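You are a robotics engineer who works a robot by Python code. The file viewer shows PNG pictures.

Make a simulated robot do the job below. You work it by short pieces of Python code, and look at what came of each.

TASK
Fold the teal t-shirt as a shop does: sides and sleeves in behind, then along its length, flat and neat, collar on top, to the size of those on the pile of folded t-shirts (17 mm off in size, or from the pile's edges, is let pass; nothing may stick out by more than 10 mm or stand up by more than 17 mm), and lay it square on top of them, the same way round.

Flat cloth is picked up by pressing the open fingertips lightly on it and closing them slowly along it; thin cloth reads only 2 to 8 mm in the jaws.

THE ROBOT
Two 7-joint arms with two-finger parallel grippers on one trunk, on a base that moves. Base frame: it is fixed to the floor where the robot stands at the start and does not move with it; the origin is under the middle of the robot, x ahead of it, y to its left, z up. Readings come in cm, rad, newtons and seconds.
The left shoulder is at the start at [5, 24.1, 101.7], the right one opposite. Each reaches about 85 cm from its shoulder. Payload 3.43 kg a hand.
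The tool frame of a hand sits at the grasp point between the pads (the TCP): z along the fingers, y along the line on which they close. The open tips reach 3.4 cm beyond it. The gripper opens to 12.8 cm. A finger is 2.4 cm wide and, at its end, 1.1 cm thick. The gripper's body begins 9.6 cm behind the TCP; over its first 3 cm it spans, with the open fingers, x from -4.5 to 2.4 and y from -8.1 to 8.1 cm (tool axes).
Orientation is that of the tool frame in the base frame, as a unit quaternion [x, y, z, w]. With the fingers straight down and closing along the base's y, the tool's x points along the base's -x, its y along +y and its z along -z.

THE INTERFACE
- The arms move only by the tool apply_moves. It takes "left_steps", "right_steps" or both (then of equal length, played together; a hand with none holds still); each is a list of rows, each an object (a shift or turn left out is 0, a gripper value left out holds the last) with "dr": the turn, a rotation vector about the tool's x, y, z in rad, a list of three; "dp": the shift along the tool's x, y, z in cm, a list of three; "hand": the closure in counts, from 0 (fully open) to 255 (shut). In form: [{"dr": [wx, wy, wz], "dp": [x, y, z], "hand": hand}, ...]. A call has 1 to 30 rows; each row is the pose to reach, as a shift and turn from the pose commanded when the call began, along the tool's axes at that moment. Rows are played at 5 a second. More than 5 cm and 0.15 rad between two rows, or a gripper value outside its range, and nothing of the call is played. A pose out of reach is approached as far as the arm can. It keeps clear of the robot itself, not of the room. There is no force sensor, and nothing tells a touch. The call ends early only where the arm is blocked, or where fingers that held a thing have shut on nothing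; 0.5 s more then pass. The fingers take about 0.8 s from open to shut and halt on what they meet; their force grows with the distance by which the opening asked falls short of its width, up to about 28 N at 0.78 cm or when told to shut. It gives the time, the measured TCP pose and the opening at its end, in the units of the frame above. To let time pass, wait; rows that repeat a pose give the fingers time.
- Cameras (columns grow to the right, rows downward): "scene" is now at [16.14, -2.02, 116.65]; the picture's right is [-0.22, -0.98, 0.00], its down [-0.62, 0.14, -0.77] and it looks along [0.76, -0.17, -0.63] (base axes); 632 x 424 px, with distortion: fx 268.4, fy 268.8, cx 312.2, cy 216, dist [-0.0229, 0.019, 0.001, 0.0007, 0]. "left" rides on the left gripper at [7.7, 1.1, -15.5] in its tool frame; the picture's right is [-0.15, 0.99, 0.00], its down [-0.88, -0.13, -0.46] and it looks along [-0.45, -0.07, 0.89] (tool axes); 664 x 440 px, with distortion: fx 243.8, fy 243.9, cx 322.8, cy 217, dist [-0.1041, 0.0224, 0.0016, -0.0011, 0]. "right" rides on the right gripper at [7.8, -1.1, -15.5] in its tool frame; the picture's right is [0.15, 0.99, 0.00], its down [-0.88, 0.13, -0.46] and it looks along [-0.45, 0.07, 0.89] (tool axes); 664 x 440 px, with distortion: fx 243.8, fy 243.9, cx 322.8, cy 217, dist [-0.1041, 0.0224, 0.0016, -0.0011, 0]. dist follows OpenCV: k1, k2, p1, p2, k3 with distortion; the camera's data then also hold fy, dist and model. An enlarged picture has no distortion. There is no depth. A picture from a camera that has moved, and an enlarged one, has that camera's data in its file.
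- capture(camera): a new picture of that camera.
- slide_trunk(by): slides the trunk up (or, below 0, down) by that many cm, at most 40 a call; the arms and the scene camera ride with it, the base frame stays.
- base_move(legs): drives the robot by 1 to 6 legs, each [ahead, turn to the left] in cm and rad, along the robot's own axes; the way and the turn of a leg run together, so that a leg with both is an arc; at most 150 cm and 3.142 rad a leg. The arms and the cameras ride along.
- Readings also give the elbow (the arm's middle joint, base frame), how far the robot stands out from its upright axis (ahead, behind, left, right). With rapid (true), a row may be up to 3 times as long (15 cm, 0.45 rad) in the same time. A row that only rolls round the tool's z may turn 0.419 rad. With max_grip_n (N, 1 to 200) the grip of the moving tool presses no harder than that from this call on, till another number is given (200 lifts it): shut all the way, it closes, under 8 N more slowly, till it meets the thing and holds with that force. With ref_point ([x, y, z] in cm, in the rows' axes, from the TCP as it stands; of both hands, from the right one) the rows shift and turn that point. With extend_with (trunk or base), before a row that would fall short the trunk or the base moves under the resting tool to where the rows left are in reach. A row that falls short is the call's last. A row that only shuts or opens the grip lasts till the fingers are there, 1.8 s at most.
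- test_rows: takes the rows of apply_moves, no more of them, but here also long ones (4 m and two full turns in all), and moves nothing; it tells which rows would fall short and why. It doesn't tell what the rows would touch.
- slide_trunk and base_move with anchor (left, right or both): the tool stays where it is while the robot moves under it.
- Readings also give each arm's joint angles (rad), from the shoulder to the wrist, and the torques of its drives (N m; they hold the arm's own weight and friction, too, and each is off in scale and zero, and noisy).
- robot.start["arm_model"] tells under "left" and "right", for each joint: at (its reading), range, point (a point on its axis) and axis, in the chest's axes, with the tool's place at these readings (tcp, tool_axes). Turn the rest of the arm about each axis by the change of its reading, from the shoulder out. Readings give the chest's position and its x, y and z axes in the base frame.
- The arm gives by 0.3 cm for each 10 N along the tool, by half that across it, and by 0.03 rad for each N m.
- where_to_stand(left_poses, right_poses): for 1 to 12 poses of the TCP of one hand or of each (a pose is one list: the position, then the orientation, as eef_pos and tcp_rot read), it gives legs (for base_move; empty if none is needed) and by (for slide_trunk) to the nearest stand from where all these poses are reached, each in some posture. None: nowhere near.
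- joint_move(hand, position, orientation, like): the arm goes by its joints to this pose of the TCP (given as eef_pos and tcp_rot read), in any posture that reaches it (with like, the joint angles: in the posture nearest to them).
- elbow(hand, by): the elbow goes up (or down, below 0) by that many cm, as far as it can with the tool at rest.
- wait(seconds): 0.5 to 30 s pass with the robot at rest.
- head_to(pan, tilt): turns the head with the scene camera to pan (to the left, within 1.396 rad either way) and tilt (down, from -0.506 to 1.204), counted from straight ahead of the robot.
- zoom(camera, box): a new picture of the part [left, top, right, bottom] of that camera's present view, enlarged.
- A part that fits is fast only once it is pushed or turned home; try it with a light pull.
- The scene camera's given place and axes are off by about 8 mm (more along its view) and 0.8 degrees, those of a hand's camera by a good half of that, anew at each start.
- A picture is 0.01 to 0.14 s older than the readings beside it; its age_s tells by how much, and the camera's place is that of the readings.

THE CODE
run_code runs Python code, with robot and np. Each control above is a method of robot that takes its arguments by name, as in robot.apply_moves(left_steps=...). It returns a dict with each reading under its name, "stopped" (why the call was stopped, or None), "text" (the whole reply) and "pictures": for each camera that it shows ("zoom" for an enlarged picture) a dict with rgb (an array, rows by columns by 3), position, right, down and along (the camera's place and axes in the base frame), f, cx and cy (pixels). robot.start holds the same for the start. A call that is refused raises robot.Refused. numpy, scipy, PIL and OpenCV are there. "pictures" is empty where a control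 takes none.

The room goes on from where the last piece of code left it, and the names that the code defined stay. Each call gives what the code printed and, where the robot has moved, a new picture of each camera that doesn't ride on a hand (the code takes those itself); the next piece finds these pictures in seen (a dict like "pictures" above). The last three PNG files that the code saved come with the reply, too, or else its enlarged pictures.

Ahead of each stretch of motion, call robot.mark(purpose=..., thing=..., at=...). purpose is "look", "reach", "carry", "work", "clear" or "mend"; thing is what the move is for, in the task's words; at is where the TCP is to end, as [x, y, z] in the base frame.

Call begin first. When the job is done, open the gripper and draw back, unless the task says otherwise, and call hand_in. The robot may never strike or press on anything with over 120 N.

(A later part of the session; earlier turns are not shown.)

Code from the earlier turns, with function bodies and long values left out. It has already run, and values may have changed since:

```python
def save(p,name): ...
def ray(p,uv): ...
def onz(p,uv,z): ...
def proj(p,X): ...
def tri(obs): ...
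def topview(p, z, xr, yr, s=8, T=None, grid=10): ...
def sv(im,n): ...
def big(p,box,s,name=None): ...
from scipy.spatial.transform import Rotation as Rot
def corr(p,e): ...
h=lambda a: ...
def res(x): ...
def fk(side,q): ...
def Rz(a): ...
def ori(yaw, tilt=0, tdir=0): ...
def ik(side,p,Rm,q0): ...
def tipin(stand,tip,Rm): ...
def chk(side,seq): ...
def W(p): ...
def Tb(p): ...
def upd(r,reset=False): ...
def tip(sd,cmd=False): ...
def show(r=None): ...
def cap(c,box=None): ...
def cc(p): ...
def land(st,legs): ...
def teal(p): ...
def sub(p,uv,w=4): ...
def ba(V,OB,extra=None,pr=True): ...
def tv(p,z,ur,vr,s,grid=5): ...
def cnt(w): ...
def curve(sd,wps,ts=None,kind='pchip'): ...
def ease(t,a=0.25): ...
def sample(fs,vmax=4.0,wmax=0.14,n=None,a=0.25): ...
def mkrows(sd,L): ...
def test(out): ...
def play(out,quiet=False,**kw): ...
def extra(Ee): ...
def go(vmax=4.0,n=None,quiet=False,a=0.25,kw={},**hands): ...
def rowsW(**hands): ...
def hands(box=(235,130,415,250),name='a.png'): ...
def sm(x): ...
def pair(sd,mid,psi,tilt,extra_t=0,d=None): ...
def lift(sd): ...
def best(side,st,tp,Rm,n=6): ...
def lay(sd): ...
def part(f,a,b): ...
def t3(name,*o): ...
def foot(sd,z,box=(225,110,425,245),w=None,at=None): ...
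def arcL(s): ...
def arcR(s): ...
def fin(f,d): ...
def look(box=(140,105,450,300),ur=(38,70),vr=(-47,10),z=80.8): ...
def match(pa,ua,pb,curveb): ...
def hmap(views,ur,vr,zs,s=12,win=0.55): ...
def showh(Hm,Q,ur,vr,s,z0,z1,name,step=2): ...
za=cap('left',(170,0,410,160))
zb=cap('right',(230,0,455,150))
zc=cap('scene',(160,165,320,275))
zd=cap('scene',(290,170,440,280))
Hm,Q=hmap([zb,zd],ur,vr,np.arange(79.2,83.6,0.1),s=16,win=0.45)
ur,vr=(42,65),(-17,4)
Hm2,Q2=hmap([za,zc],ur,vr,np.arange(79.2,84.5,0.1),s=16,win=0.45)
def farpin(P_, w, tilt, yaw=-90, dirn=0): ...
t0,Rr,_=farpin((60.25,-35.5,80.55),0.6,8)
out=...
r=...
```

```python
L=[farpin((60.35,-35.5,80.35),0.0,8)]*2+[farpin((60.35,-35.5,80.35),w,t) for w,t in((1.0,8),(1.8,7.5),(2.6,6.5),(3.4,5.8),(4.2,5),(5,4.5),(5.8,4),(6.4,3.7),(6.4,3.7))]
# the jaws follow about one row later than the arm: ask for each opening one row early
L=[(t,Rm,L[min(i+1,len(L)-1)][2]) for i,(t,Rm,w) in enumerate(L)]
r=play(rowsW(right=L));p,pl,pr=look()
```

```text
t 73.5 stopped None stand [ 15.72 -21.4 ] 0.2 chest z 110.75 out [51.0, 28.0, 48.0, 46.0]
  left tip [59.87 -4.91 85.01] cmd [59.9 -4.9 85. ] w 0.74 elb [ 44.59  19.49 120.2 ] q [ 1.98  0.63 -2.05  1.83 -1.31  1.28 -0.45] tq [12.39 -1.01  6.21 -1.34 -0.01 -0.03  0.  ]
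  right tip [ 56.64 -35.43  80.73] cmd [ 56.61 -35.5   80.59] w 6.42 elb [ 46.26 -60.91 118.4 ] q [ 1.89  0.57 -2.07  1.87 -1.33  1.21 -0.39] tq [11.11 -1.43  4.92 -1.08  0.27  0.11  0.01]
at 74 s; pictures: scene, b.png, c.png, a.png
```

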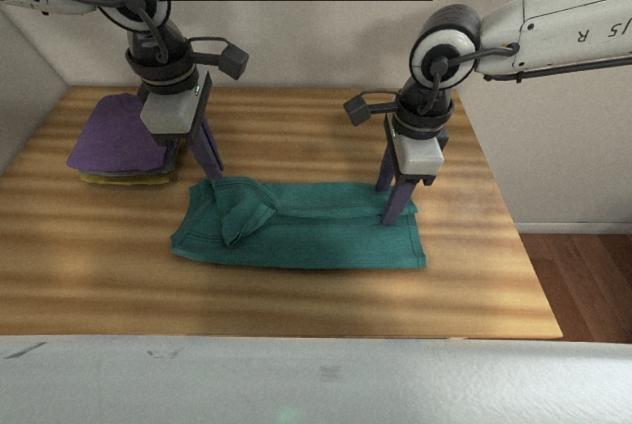

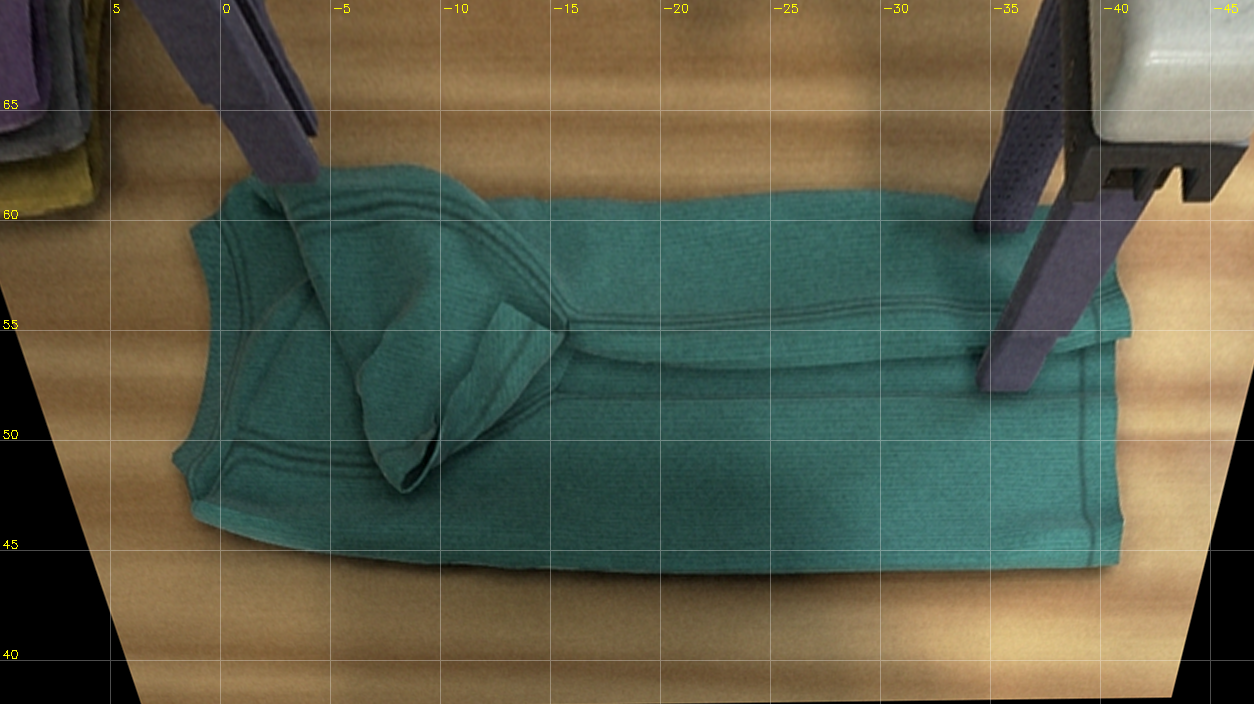

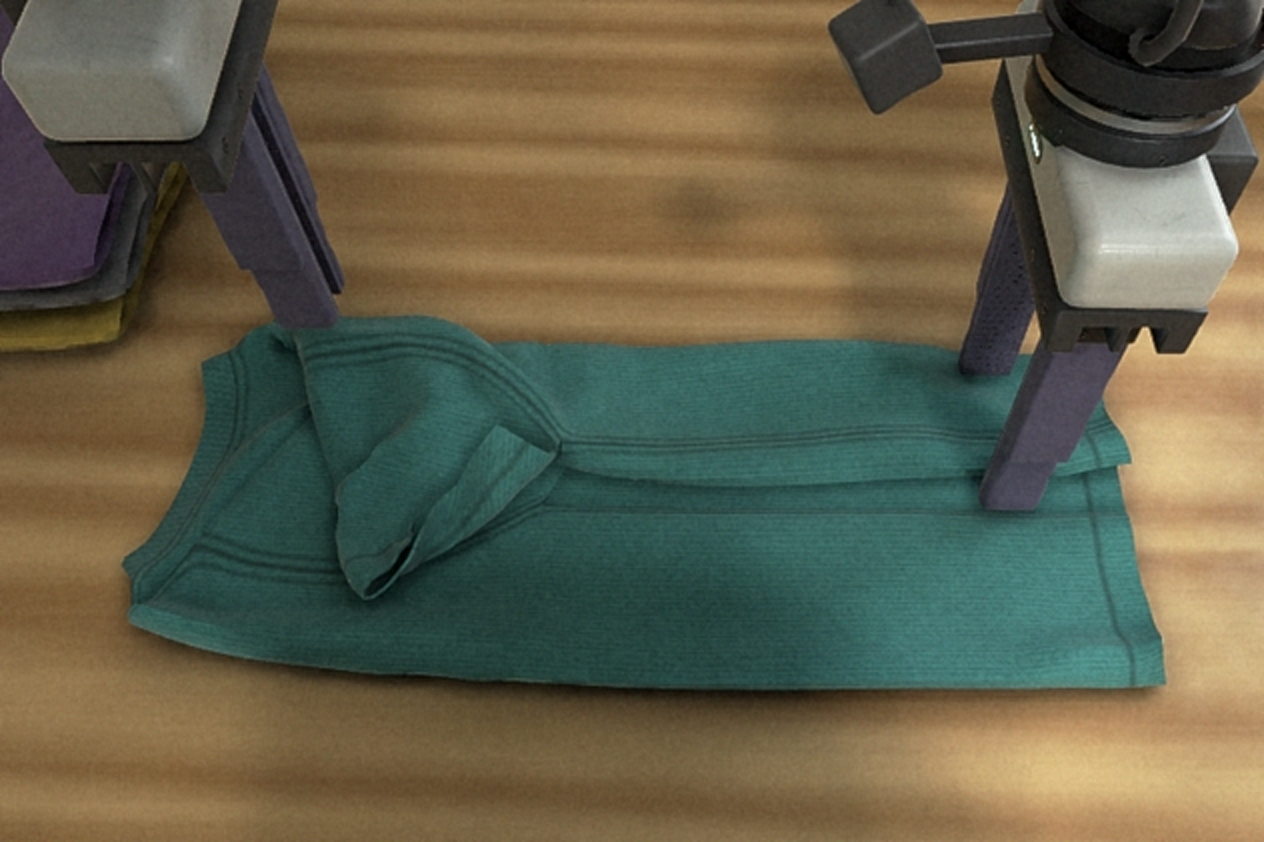

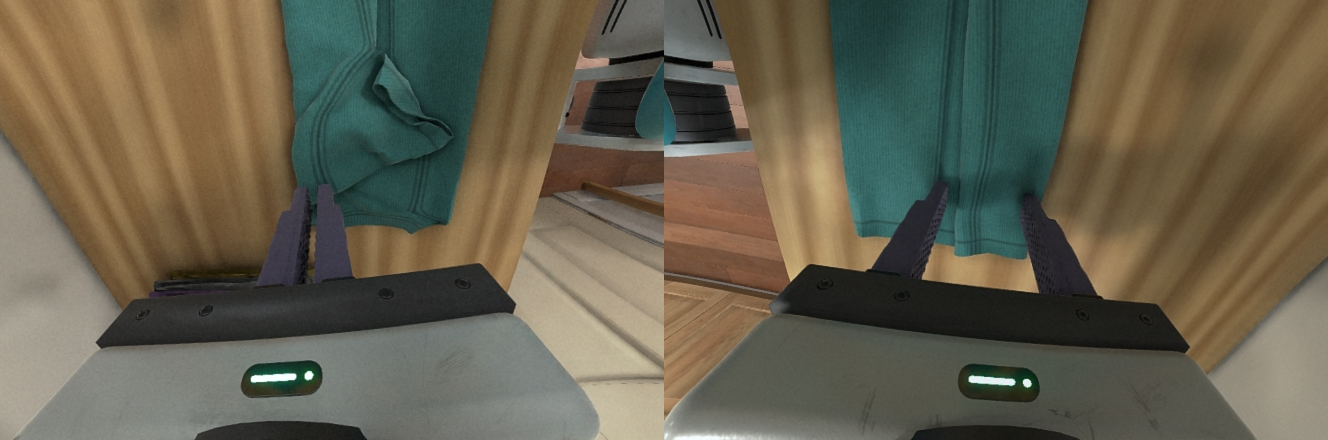

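```python
robot.mark(purpose='mend',thing='teal t-shirt (smooth the arched sleeve toward the collar)',at=list(W([59.7,-1.6,84])))
go(right=[farpin((60.35,-35.5,80.05),6.4,3.0)],left=[((59.9,-5.0,80.75),)],n=5)
sv(cap('left',(200,60,470,260))['rgb'],'a.png')
```

```text
t 75.1 stopped None stand [ 15.72 -21.4 ] 0.2 chest z 110.76 out [51.0, 28.0, 48.0, 46.0]
  left tip [59.84 -5.03 80.79] cmd [59.9  -5.   80.75] w 0.71 elb [ 45.51  19.1  118.2 ] q [ 1.89  0.61 -2.08  1.82 -1.38  1.21 -0.43] tq [11.51 -0.15  5.67 -0.92 -0.04 -0.08 -0.01]
  right tip [ 56.69 -35.44  80.58] cmd [ 56.61 -35.5   80.25] w 6.39 elb [ 46.23 -60.99 118.4 ] q [ 1.9   0.58 -2.08  1.89 -1.36  1.2  -0.37] tq [ 9.44 -2.19  3.57 -0.68  0.18 -0.06 -0.04]
at 75 s; pictures: scene, a.png
```

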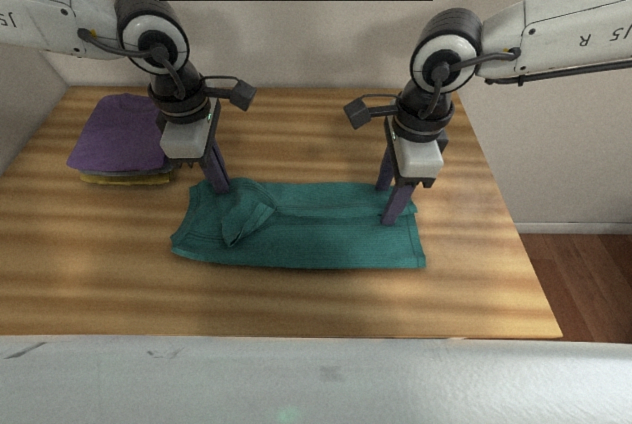

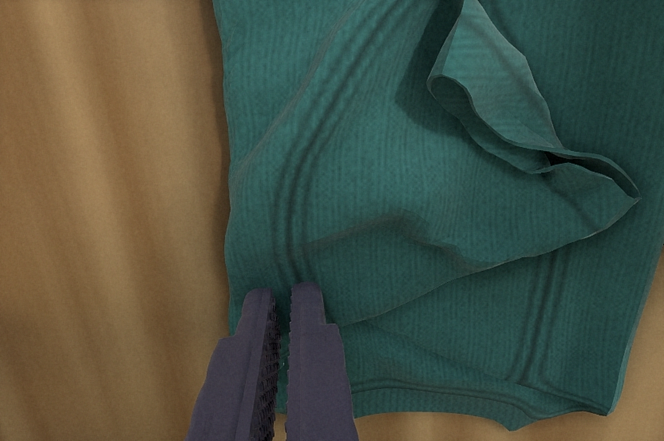

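```python
go(left=[((59.95,-4.7,80.62),),((60.6,-1.9,80.6),)],n=9)
p,pl,pr=look();big(cap('left',(180,20,500,260)),(0,0,664,440),2,'a.png')
```

```text
t 77.2 stopped None stand [ 15.72 -21.4 ] 0.2 chest z 110.75 out [52.0, 28.0, 50.0, 46.0]
  left tip [60.56 -1.94 80.65] cmd [60.6 -1.9 80.6] w 0.74 elb [ 44.21  21.17 117.7 ] q [ 1.89  0.69 -2.09  1.81 -1.39  1.22 -0.51] tq [11.29 -0.32  5.67 -0.95 -0.23  0.19  0.01]
  right tip [ 56.68 -35.43  80.58] cmd [ 56.61 -35.5   80.25] w 6.39 elb [ 46.23 -60.99 118.4 ] q [ 1.9   0.58 -2.08  1.89 -1.36  1.2  -0.37] tq [ 9.05 -2.19  3.64 -1.    0.17  0.04 -0.06]
at 78 s; pictures: scene, b.png, c.png, a.png
```

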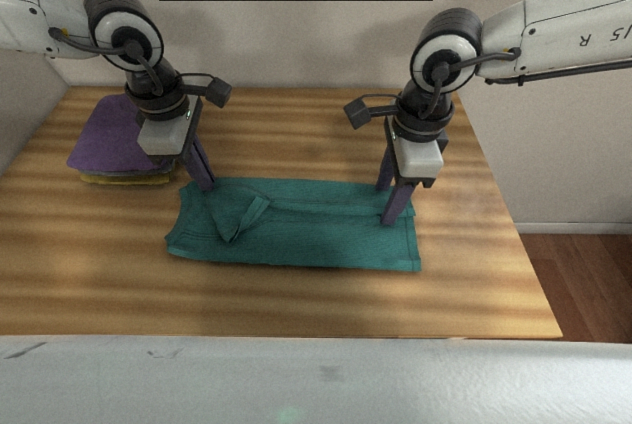

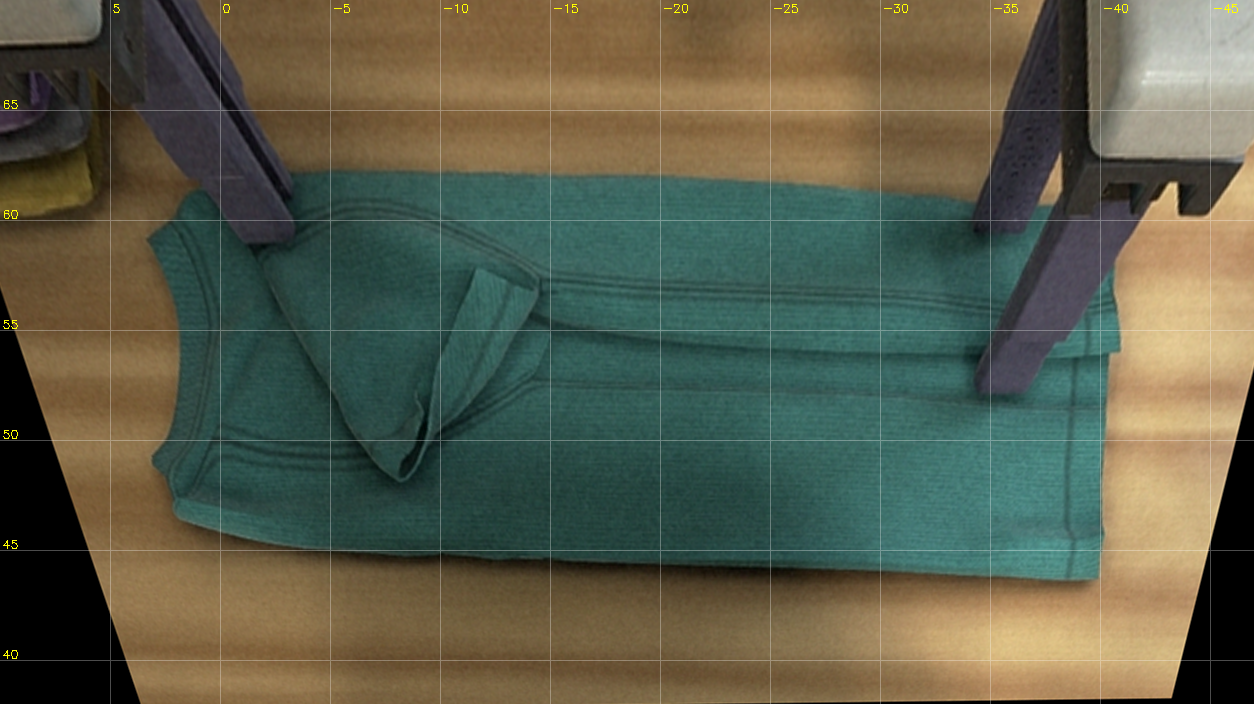

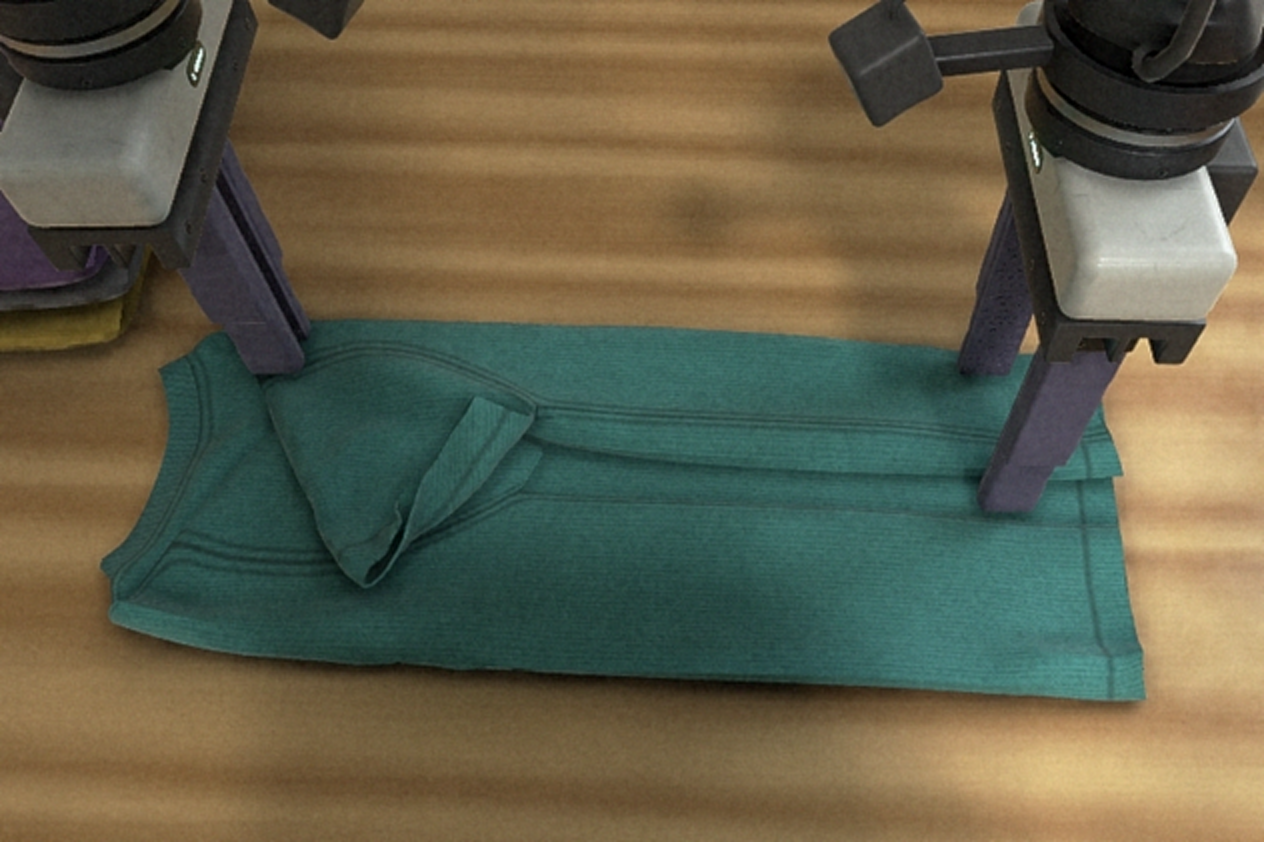

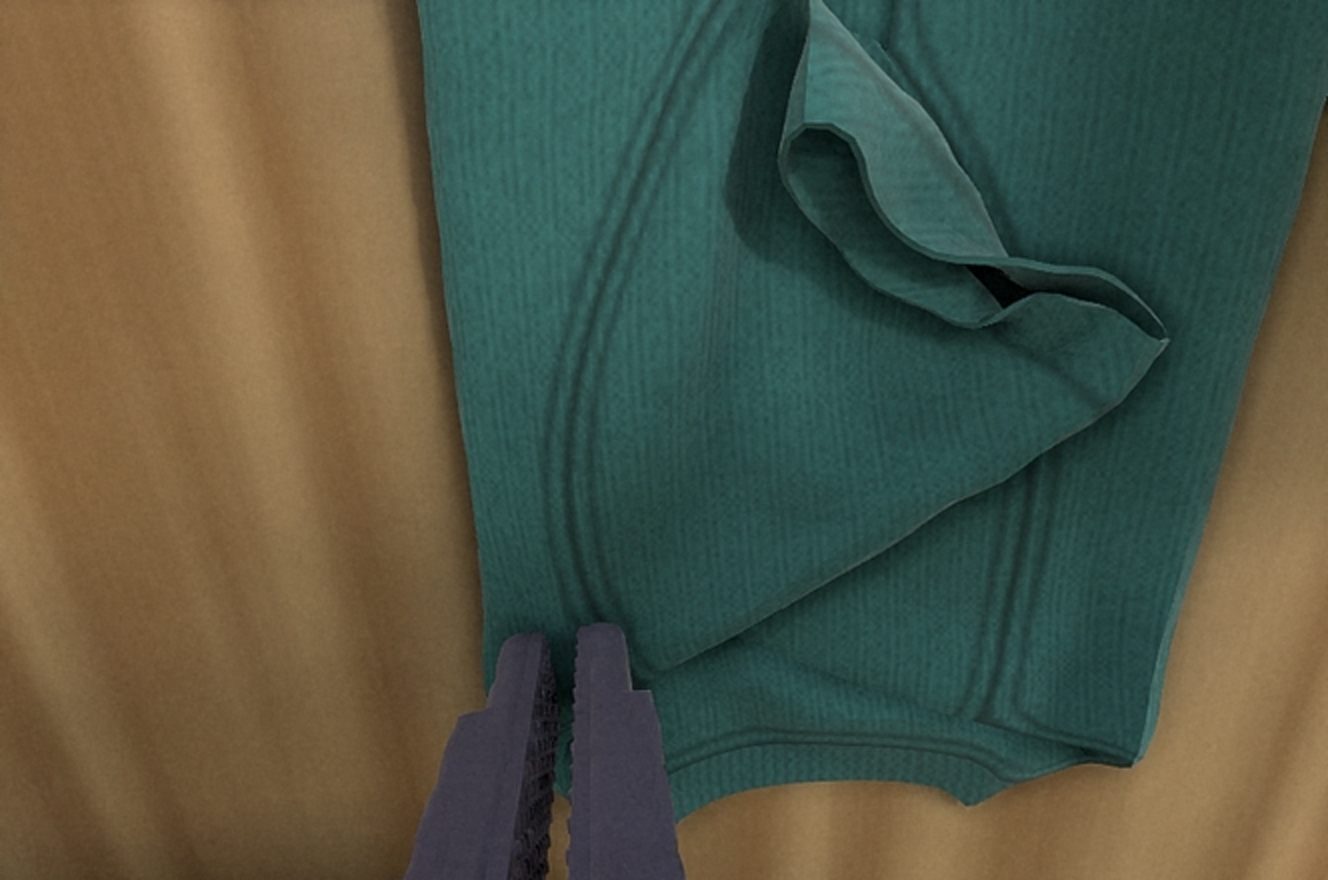

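```python
robot.mark(purpose='mend',thing='teal t-shirt (lay the curled cuff flat)',at=list(W([54.5,-11.3,84.5])))
Pp=np.array([57.7,-6.8,80.72])
t0,Rl,_=farpin(Pp,0.8,8,yaw=144,dirn=54)
out=sample({'left':curve('left',[((60.4,-2.1,82.6),),(t0+[0.6,0.9,2.6],Rl),(t0,Rl)],ts=[0.2,0.72,1])},vmax=2.5)
r=test(out)
if 'every row' in r['text']:
    r=play(out);big(cap('left',(200,70,470,250)),(0,0,664,440),2,'a.png')
```

```text
TEST 17 rows: every row is in reach
t 81.9 stopped None stand [ 15.72 -21.4 ] 0.2 chest z 110.74 out [51.0, 28.0, 48.0, 46.0]
  left tip [57.11 -7.64 80.88] cmd [57.15 -7.56 80.85] w 0.74 elb [ 45.09  19.39 118.8 ] q [ 1.92  0.62 -2.12  1.85 -1.24  1.11  0.42] tq [11.26 -1.44  5.49 -0.58  0.2  -0.14  0.02]
  right tip [ 56.69 -35.43  80.58] cmd [ 56.61 -35.5   80.25] w 6.39 elb [ 46.23 -60.99 118.4 ] q [ 1.9   0.58 -2.08  1.89 -1.36  1.2  -0.37] tq [ 9.06 -2.31  3.66 -0.88  0.17  0.01 -0.05]
at 82 s; pictures: scene, a.png
```

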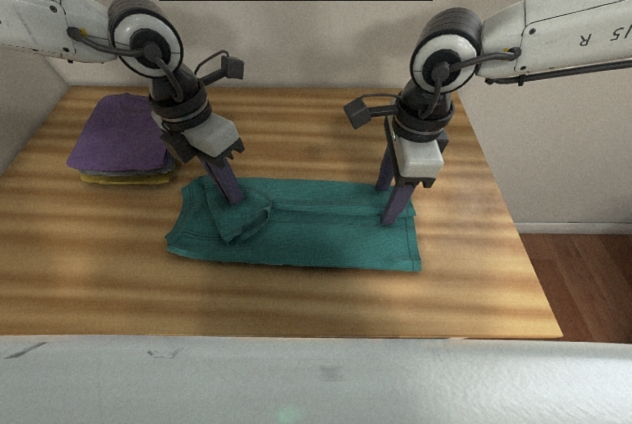

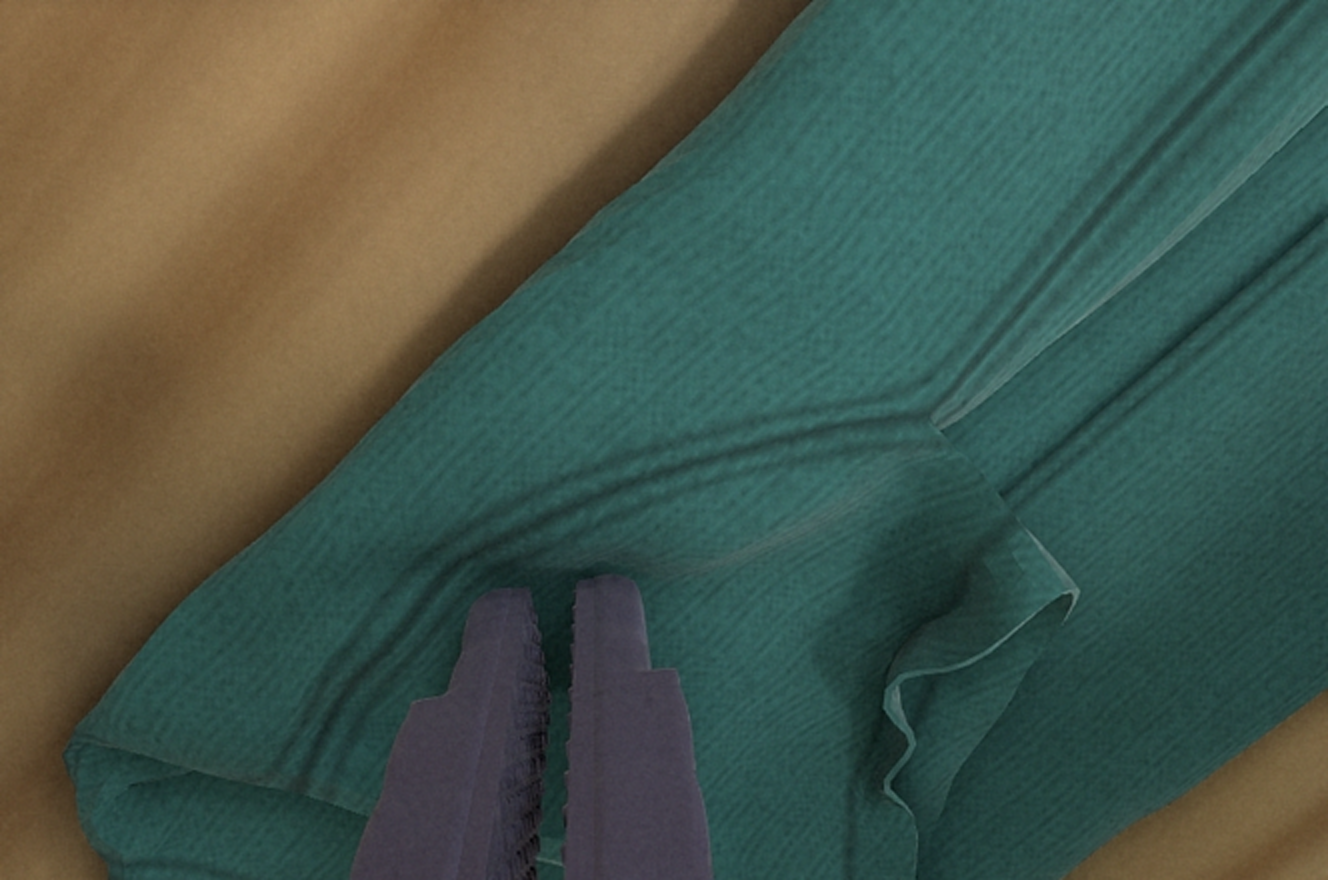

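```python
Pp=np.array([57.7,-6.8,80.52])
WT=[(0.8,8),(1.6,8),(2.6,7),(3.7,5.6),(4.8,4.6),(5.9,3.9),(7,3.4),(8.1,3),(9.2,2.7),(10,2.5),(10,2.5)]
L=[farpin(Pp,w,t,yaw=144,dirn=54) for w,t in WT]
L=[(t,Rm,(w+L[min(i+1,len(L)-1)][2])/2 if i else w) for i,(t,Rm,w) in enumerate(L)]
r=play(rowsW(left=L));p,pl,pr=look();big(cap('left',(180,60,540,300)),(0,0,664,440),2,'a.png')
```

```text
t 84.6 stopped None stand [ 15.72 -21.4 ] 0.2 chest z 110.73 out [48.0, 28.0, 44.0, 46.0]
  left tip [ 54.51 -11.26  80.88] cmd [ 54.44 -11.29  80.76] w 9.98 elb [ 46.79  15.42 120.6 ] q [ 1.96  0.48 -2.12  1.96 -1.33  1.09  0.69] tq [10.08 -0.55  5.03 -0.26  0.38 -0.28  0.03]
  right tip [ 56.68 -35.43  80.58] cmd [ 56.61 -35.5   80.25] w 6.39 elb [ 46.23 -60.99 118.4 ] q [ 1.9   0.58 -2.08  1.89 -1.36  1.2  -0.37] tq [ 9.05 -2.2   3.45 -0.7   0.22  0.06  0.  ]
at 85 s; pictures: scene, b.png, c.png, a.png
```

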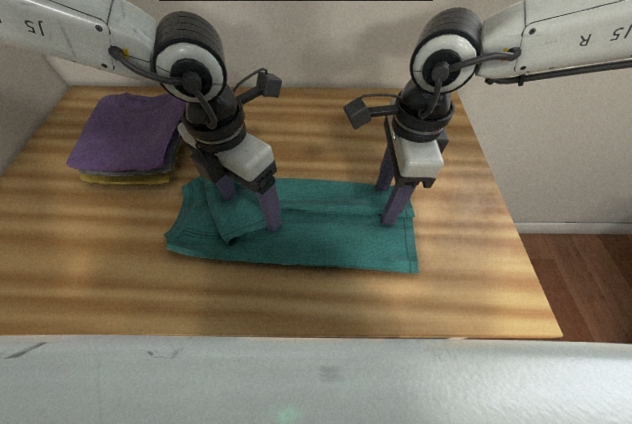

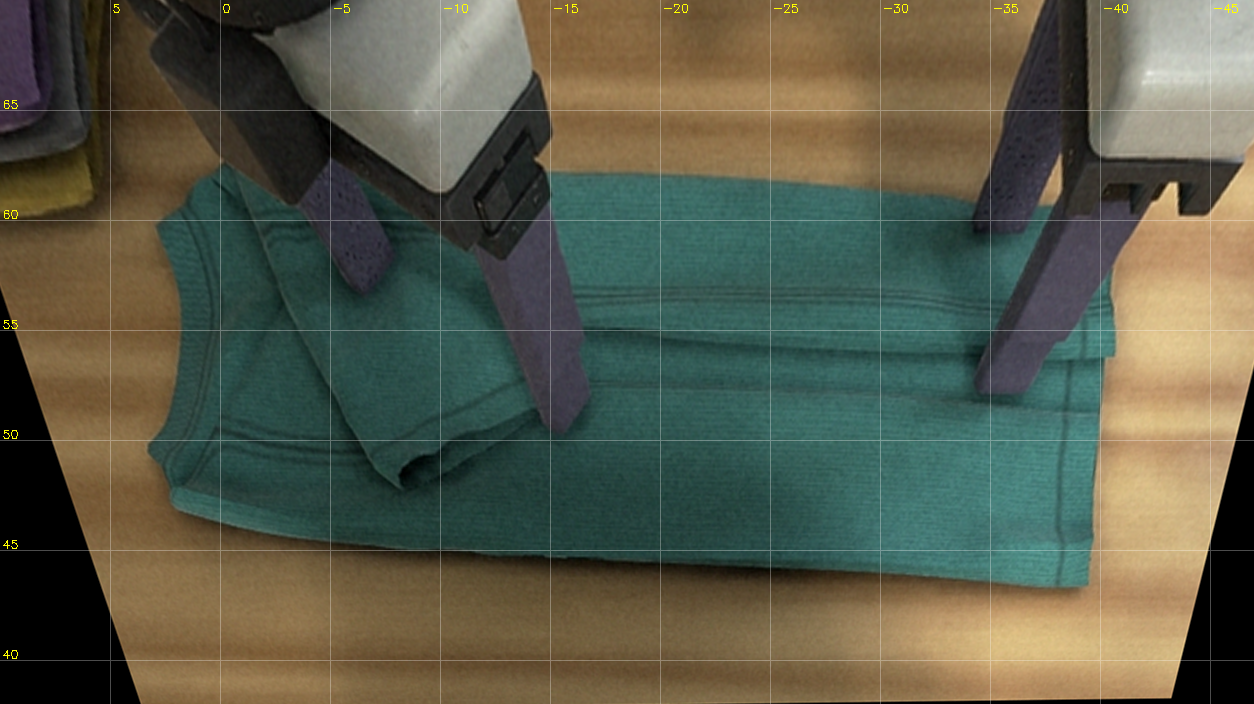

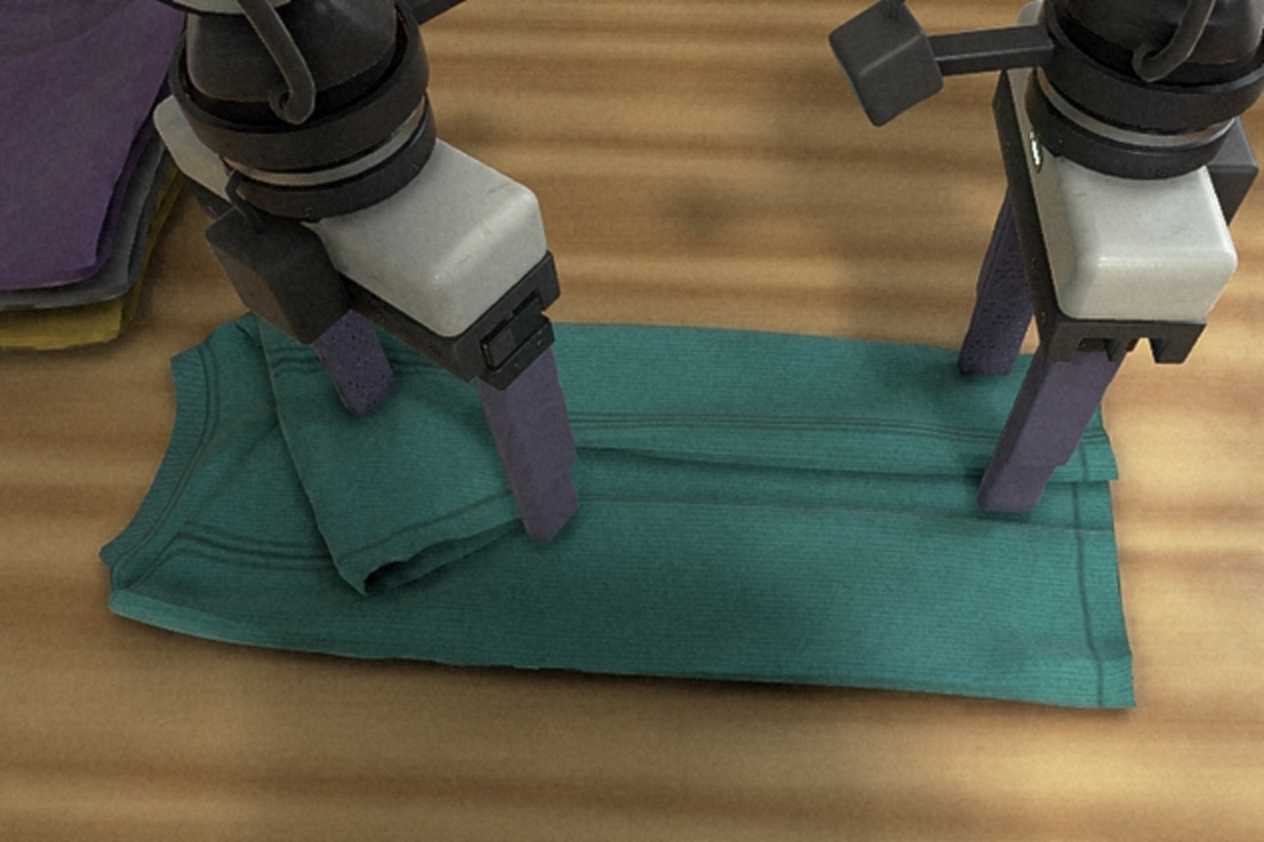

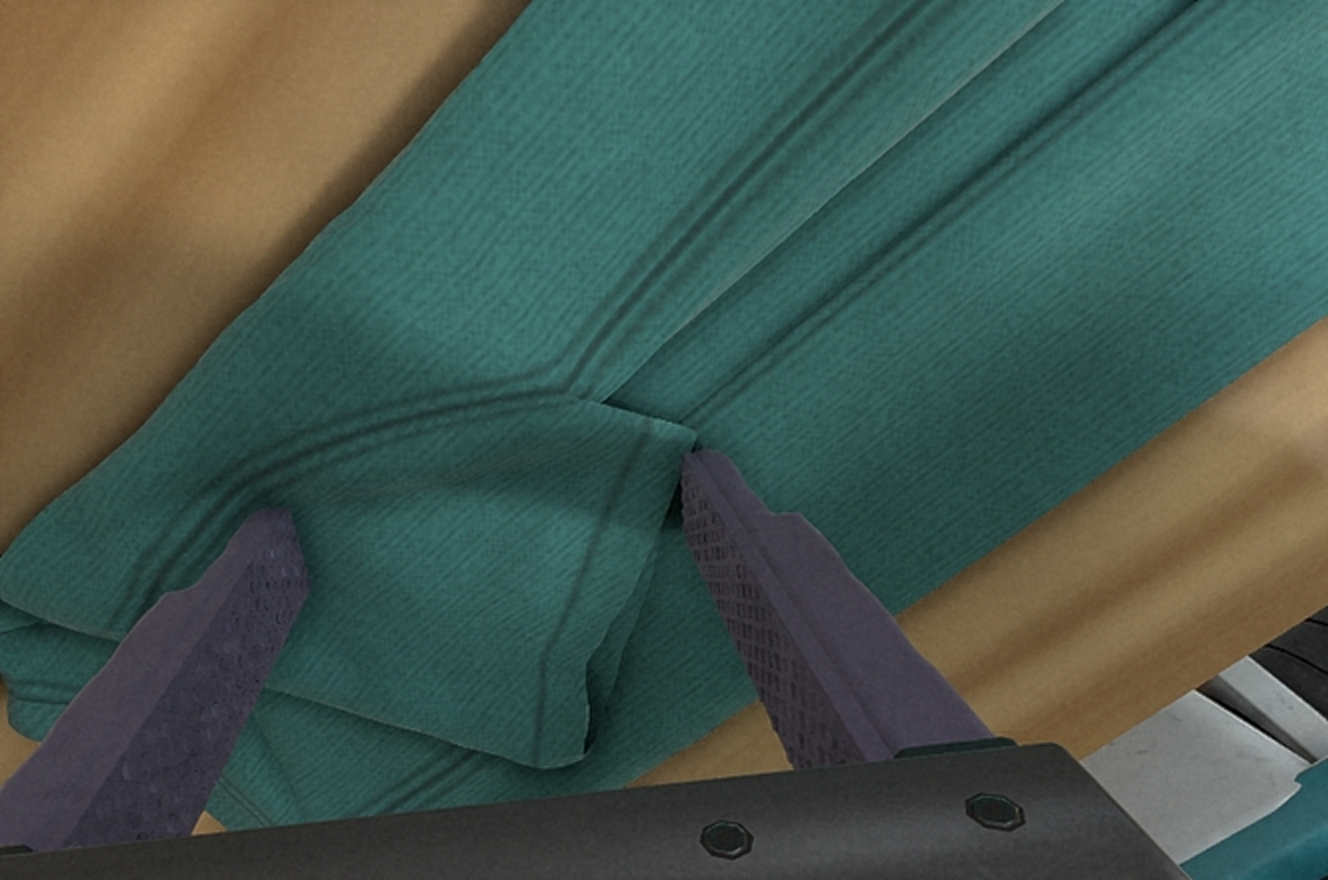

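```python
robot.mark(purpose='mend',thing='teal t-shirt (smooth the turned-up shoulder corner)',at=list(W([44.5,-0.3,84.2])))
Pp=np.array([51.3,-0.3,80.33])
t0,Rl,_=farpin(Pp,0.8,8,yaw=90,dirn=0)
tl=tip('left',1)
out=sample({'left':curve('left',[(tl+[0,0.3,2.4],None,10),(t0+[0.4,-1.2,3.2],Rl,0.8),(t0,Rl,0.8)],ts=[0.18,0.72,1])},vmax=2.8)
r=test(out)
if 'every row' in r['text']:
    r=play(out);big(cap('left',(200,70,470,250)),(0,0,664,440),2,'a.png')
```

```text
TEST 17 rows: every row is in reach
t 88.6 stopped None stand [ 15.72 -21.4 ] 0.2 chest z 110.87 out [48.0, 28.0, 53.0, 46.0]
  left tip [50.32 -0.39 80.5 ] cmd [50.36 -0.3  80.46] w 0.12 elb [ 41.11  24.63 117.7 ] q [ 1.93  0.84 -2.13  2.09 -1.36  1.27 -0.45] tq [10.09 -0.95  5.15  0.15  0.12  0.03  0.04]
  right tip [ 56.68 -35.43  80.58] cmd [ 56.61 -35.5   80.25] w 6.39 elb [ 46.23 -60.99 118.5 ] q [ 1.89  0.58 -2.08  1.89 -1.36  1.2  -0.37] tq [ 9.09 -2.49  3.61 -0.54  0.21  0.03 -0.04]
at 89 s; pictures: scene, a.png
```

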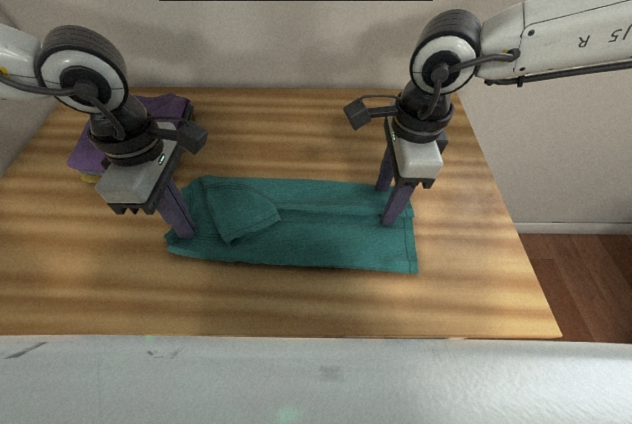

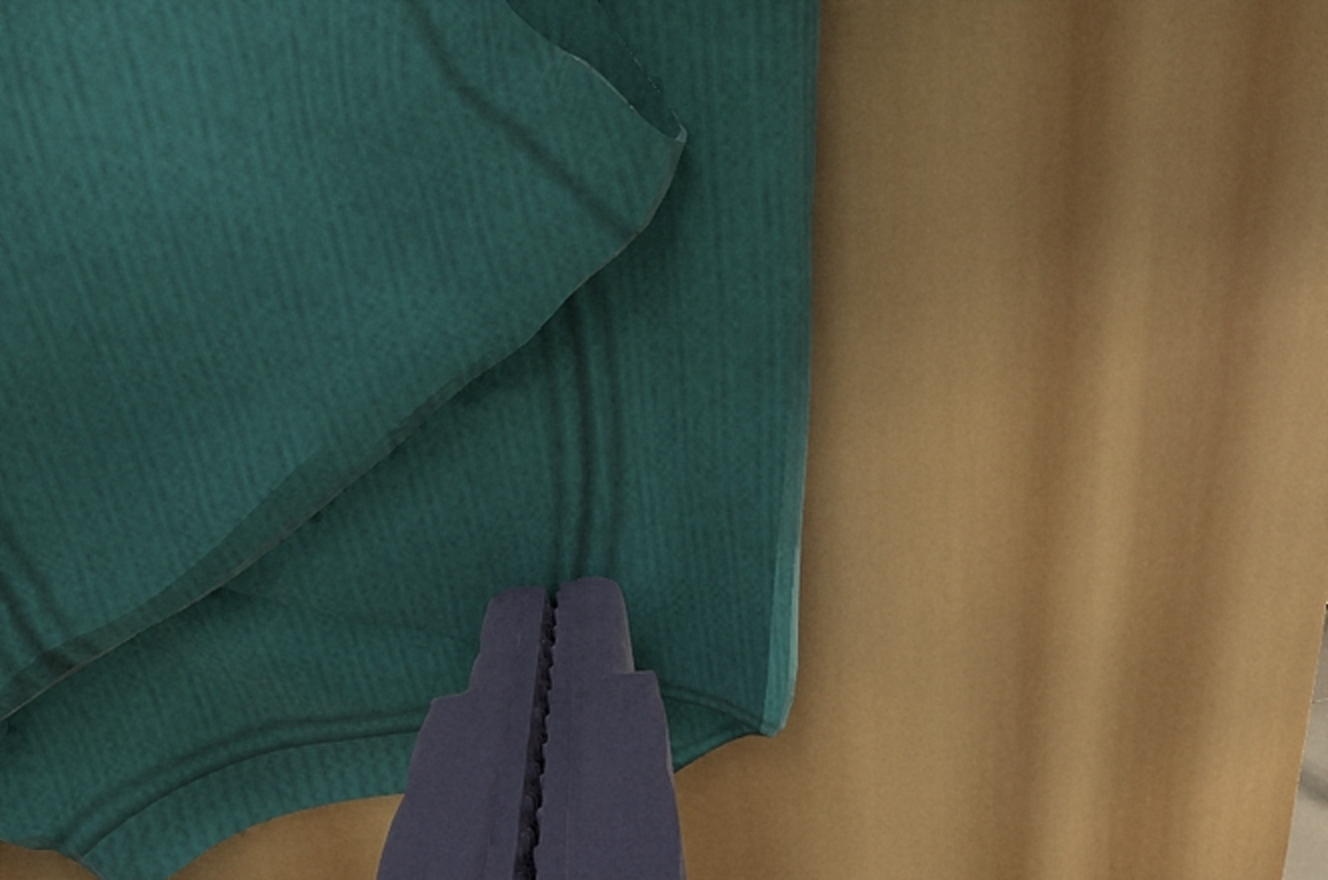

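```python
show()
Pp=np.array([51.0,-0.3,80.15])
WT=[(0.1,8),(1.3,8),(2.1,7),(2.9,5.6),(3.7,4.8),(4.5,4.0),(5.2,3.5),(5.2,3.5)]
L=[farpin(Pp,w,t,yaw=90,dirn=0) for w,t in WT]
L=[(t,Rm,w if i else 0.8) for i,(t,Rm,w) in enumerate(L)]
L+=[farpin(Pp+[-d,-0.02*d,0],5.2,1.5,yaw=90-d*1.5,dirn=0) for d in(0.1,0.6,1.4,2.3,3.0,3.2)]
o=rowsW(left=L);r=test(o)
if 'every row' in r['text']:
    r=play(o);p,pl,pr=look(ur=(36,68));big(cap('left',(180,60,540,300)),(0,0,664,440),2,'a.png')
```

```text
t 88.6 stopped None stand [ 15.72 -21.4 ] 0.2 chest z 110.87 out [48.0, 28.0, 53.0, 46.0]
  left tip [50.32 -0.39 80.5 ] cmd [50.36 -0.3  80.46] w 0.12 elb [ 41.11  24.63 117.7 ] q [ 1.93  0.84 -2.13  2.09 -1.36  1.27 -0.45] tq [10.09 -0.95  5.15  0.15  0.12  0.03  0.04]
  right tip [ 56.68 -35.43  80.58] cmd [ 56.61 -35.5   80.25] w 6.39 elb [ 46.23 -60.99 118.5 ] q [ 1.89  0.58 -2.08  1.89 -1.36  1.2  -0.37] tq [ 9.09 -2.49  3.61 -0.54  0.21  0.03 -0.04]
TEST 14 rows: every row is in reach
t 92.0 stopped None stand [ 15.72 -21.4 ] 0.2 chest z 110.8 out [48.0, 28.0, 56.0, 46.0]
  left tip [44.76 -0.23 80.37] cmd [44.66 -0.1  80.23] w 5.18 elb [ 37.88  27.29 117.7 ] q [ 2.    0.96 -2.19  2.42 -1.58  1.22 -0.27] tq [ 6.83 -1.82  2.93  0.99  0.48  0.36 -0.03]
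  right tip [ 56.68 -35.43  80.58] cmd [ 56.61 -35.5   80.25] w 6.39 elb [ 46.23 -60.99 118.5 ] q [ 1.9   0.58 -2.08  1.89 -1.36  1.2  -0.37] tq [ 9.22 -2.12  3.96 -0.83  0.14  0.07 -0.03]
at 92 s; pictures: scene, b.png, c.png, a.png
```

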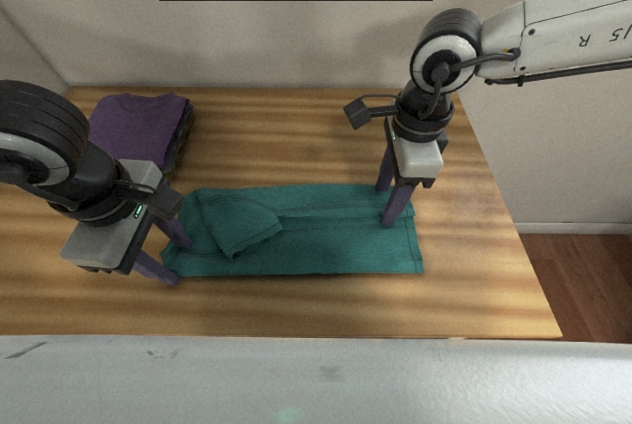

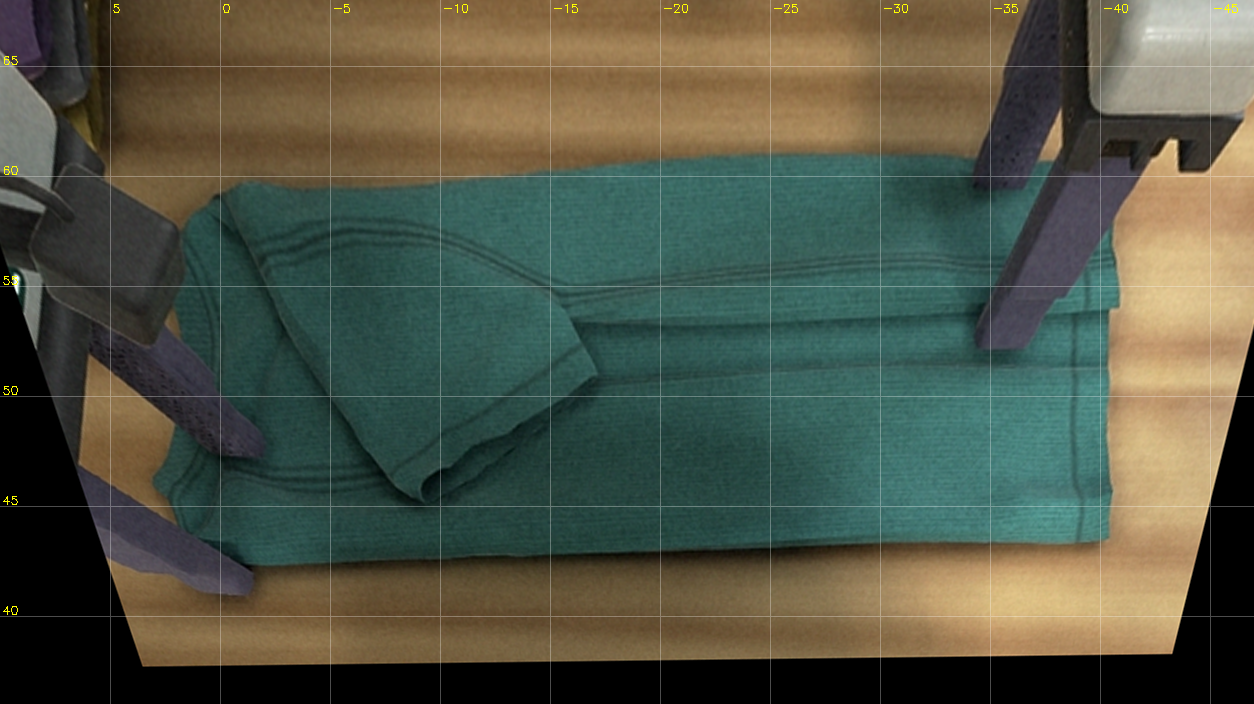

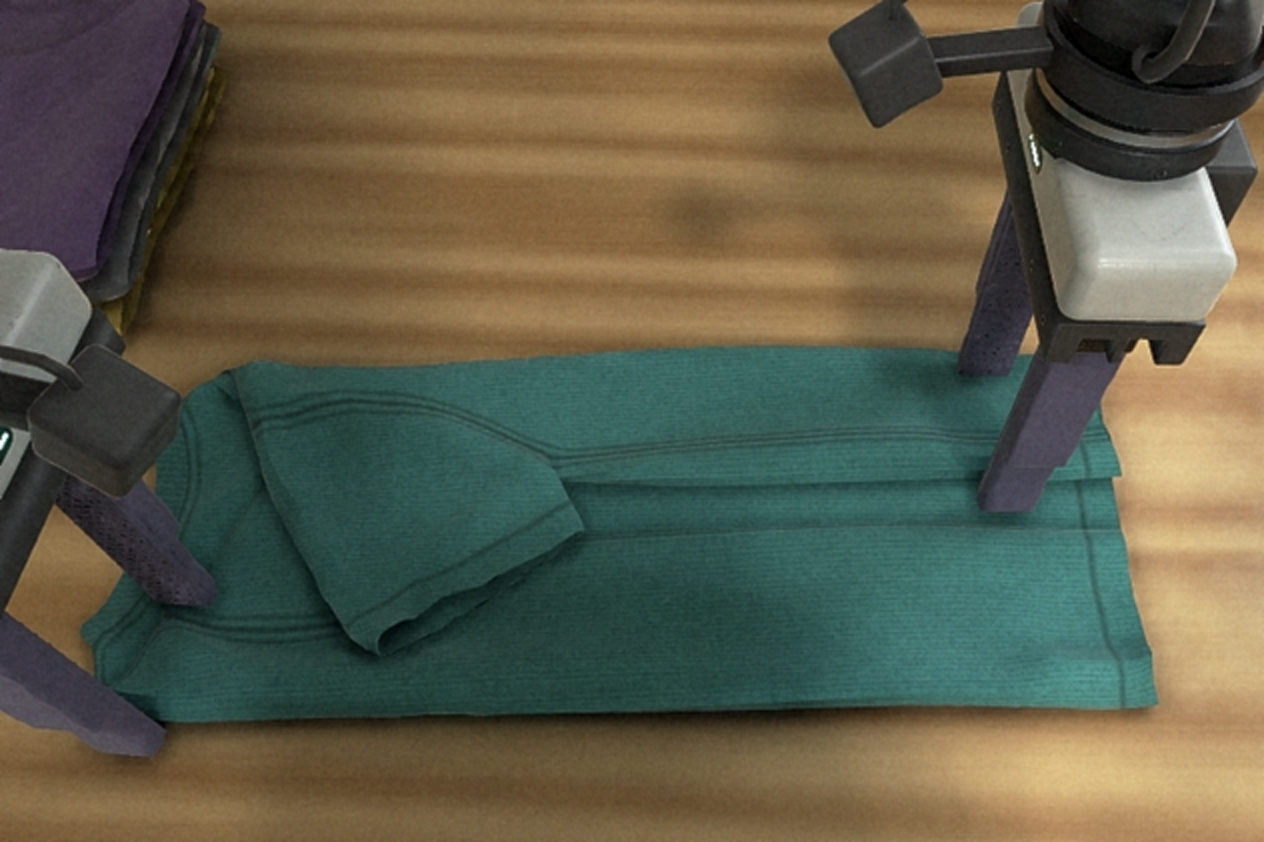

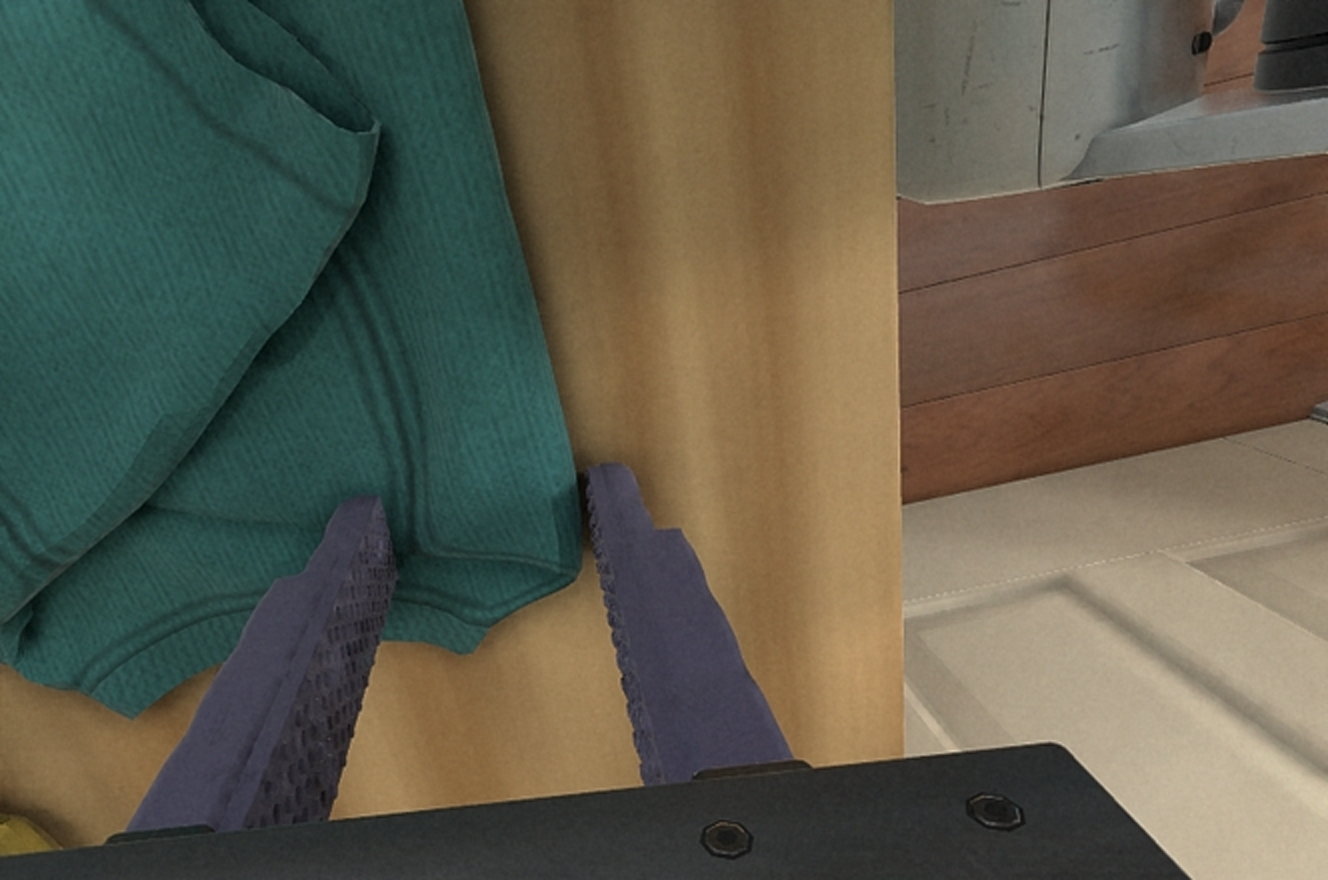

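```python
def oriH(sd,lean,tv_):
    # closing along v; lean: top of the hand leans outward (left: away from the robot, right: toward it); tv_: fingers point toward +v by tv_ deg
    base=ori(180,lean,180) if sd=='left' else ori(0,lean,0)
    return Rot.from_rotvec(np.array([1.,0,0])*np.radians(tv_)).as_matrix()@base
print(oriH('left',0,10)[:,2])
tl,tr=tip('left',1),tip('right',1)
fl=curve('left',[(tl+[0.3,-0.3,3.5],None,5.2),((54,-14,89),ori(130),4.5),((58.6,-32,87),oriH('left',7,0),3.6),((58.5,-38.2,83),oriH('left',7,-2),3.6)],ts=[0.12,0.45,0.78,1])
fr=curve('right',[(tr+[-0.3,-0.3,3.0],None,6.4),((48,-40,86),ori(-35),4.5),((45.8,-39,85),oriH('right',2,0),3.6),((45.8,-38.2,83),oriH('right',2,0),3.6)],ts=[0.12,0.45,0.78,1])
out=sample({'left':fl,'right':fr},vmax=4,a=0.15)
def pose(t,Rm,w):return (np.array(t,float)-3.4*Rm[:,2],Rm,w)
ext={'left':[],'right':[]}
for v,z,tv_ in((-38.2,80.4,0),(-34,89,0),(-26,94,0),(-18,95,0),(-8,92,4),(0.6,83,12),(6,82,22)):
    du=-1.2*(v+38.2)/38.8
    ext['left'].append(pose((58.5+du,v,z),oriH('left',7,min(tv_,10)),3.6));ext['right'].append(pose((45.8+du,v,z),oriH('right',2,tv_),3.6))
r=test({sd:out[sd][::2]+[out[sd][-1]]+ext[sd] for sd in out});print(len(out['left']))
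```

```text
[ 0.    0.17 -0.98]
TEST 21 rows: left hand would fall short: row 12, 13, 14, 15 (row 12: the arm would meet the robot's body; short by 1.9 cm and 0.017 rad; another posture of the arm reaches the last pose; with extend_with the robot looks for a place from which the rows are in reach)
right hand would fall short: row 21 (row 21: the arm would meet the robot's body; short by 2.5 cm and 0.087 rad; no clear posture reaches the last pose from here; it does with the tool turned by [0.209, 0.454, 0.157] rad about the base axes; with extend_with the robot looks for a place from which the rows are in reach)
25
at 92 s; pictures: scene
```

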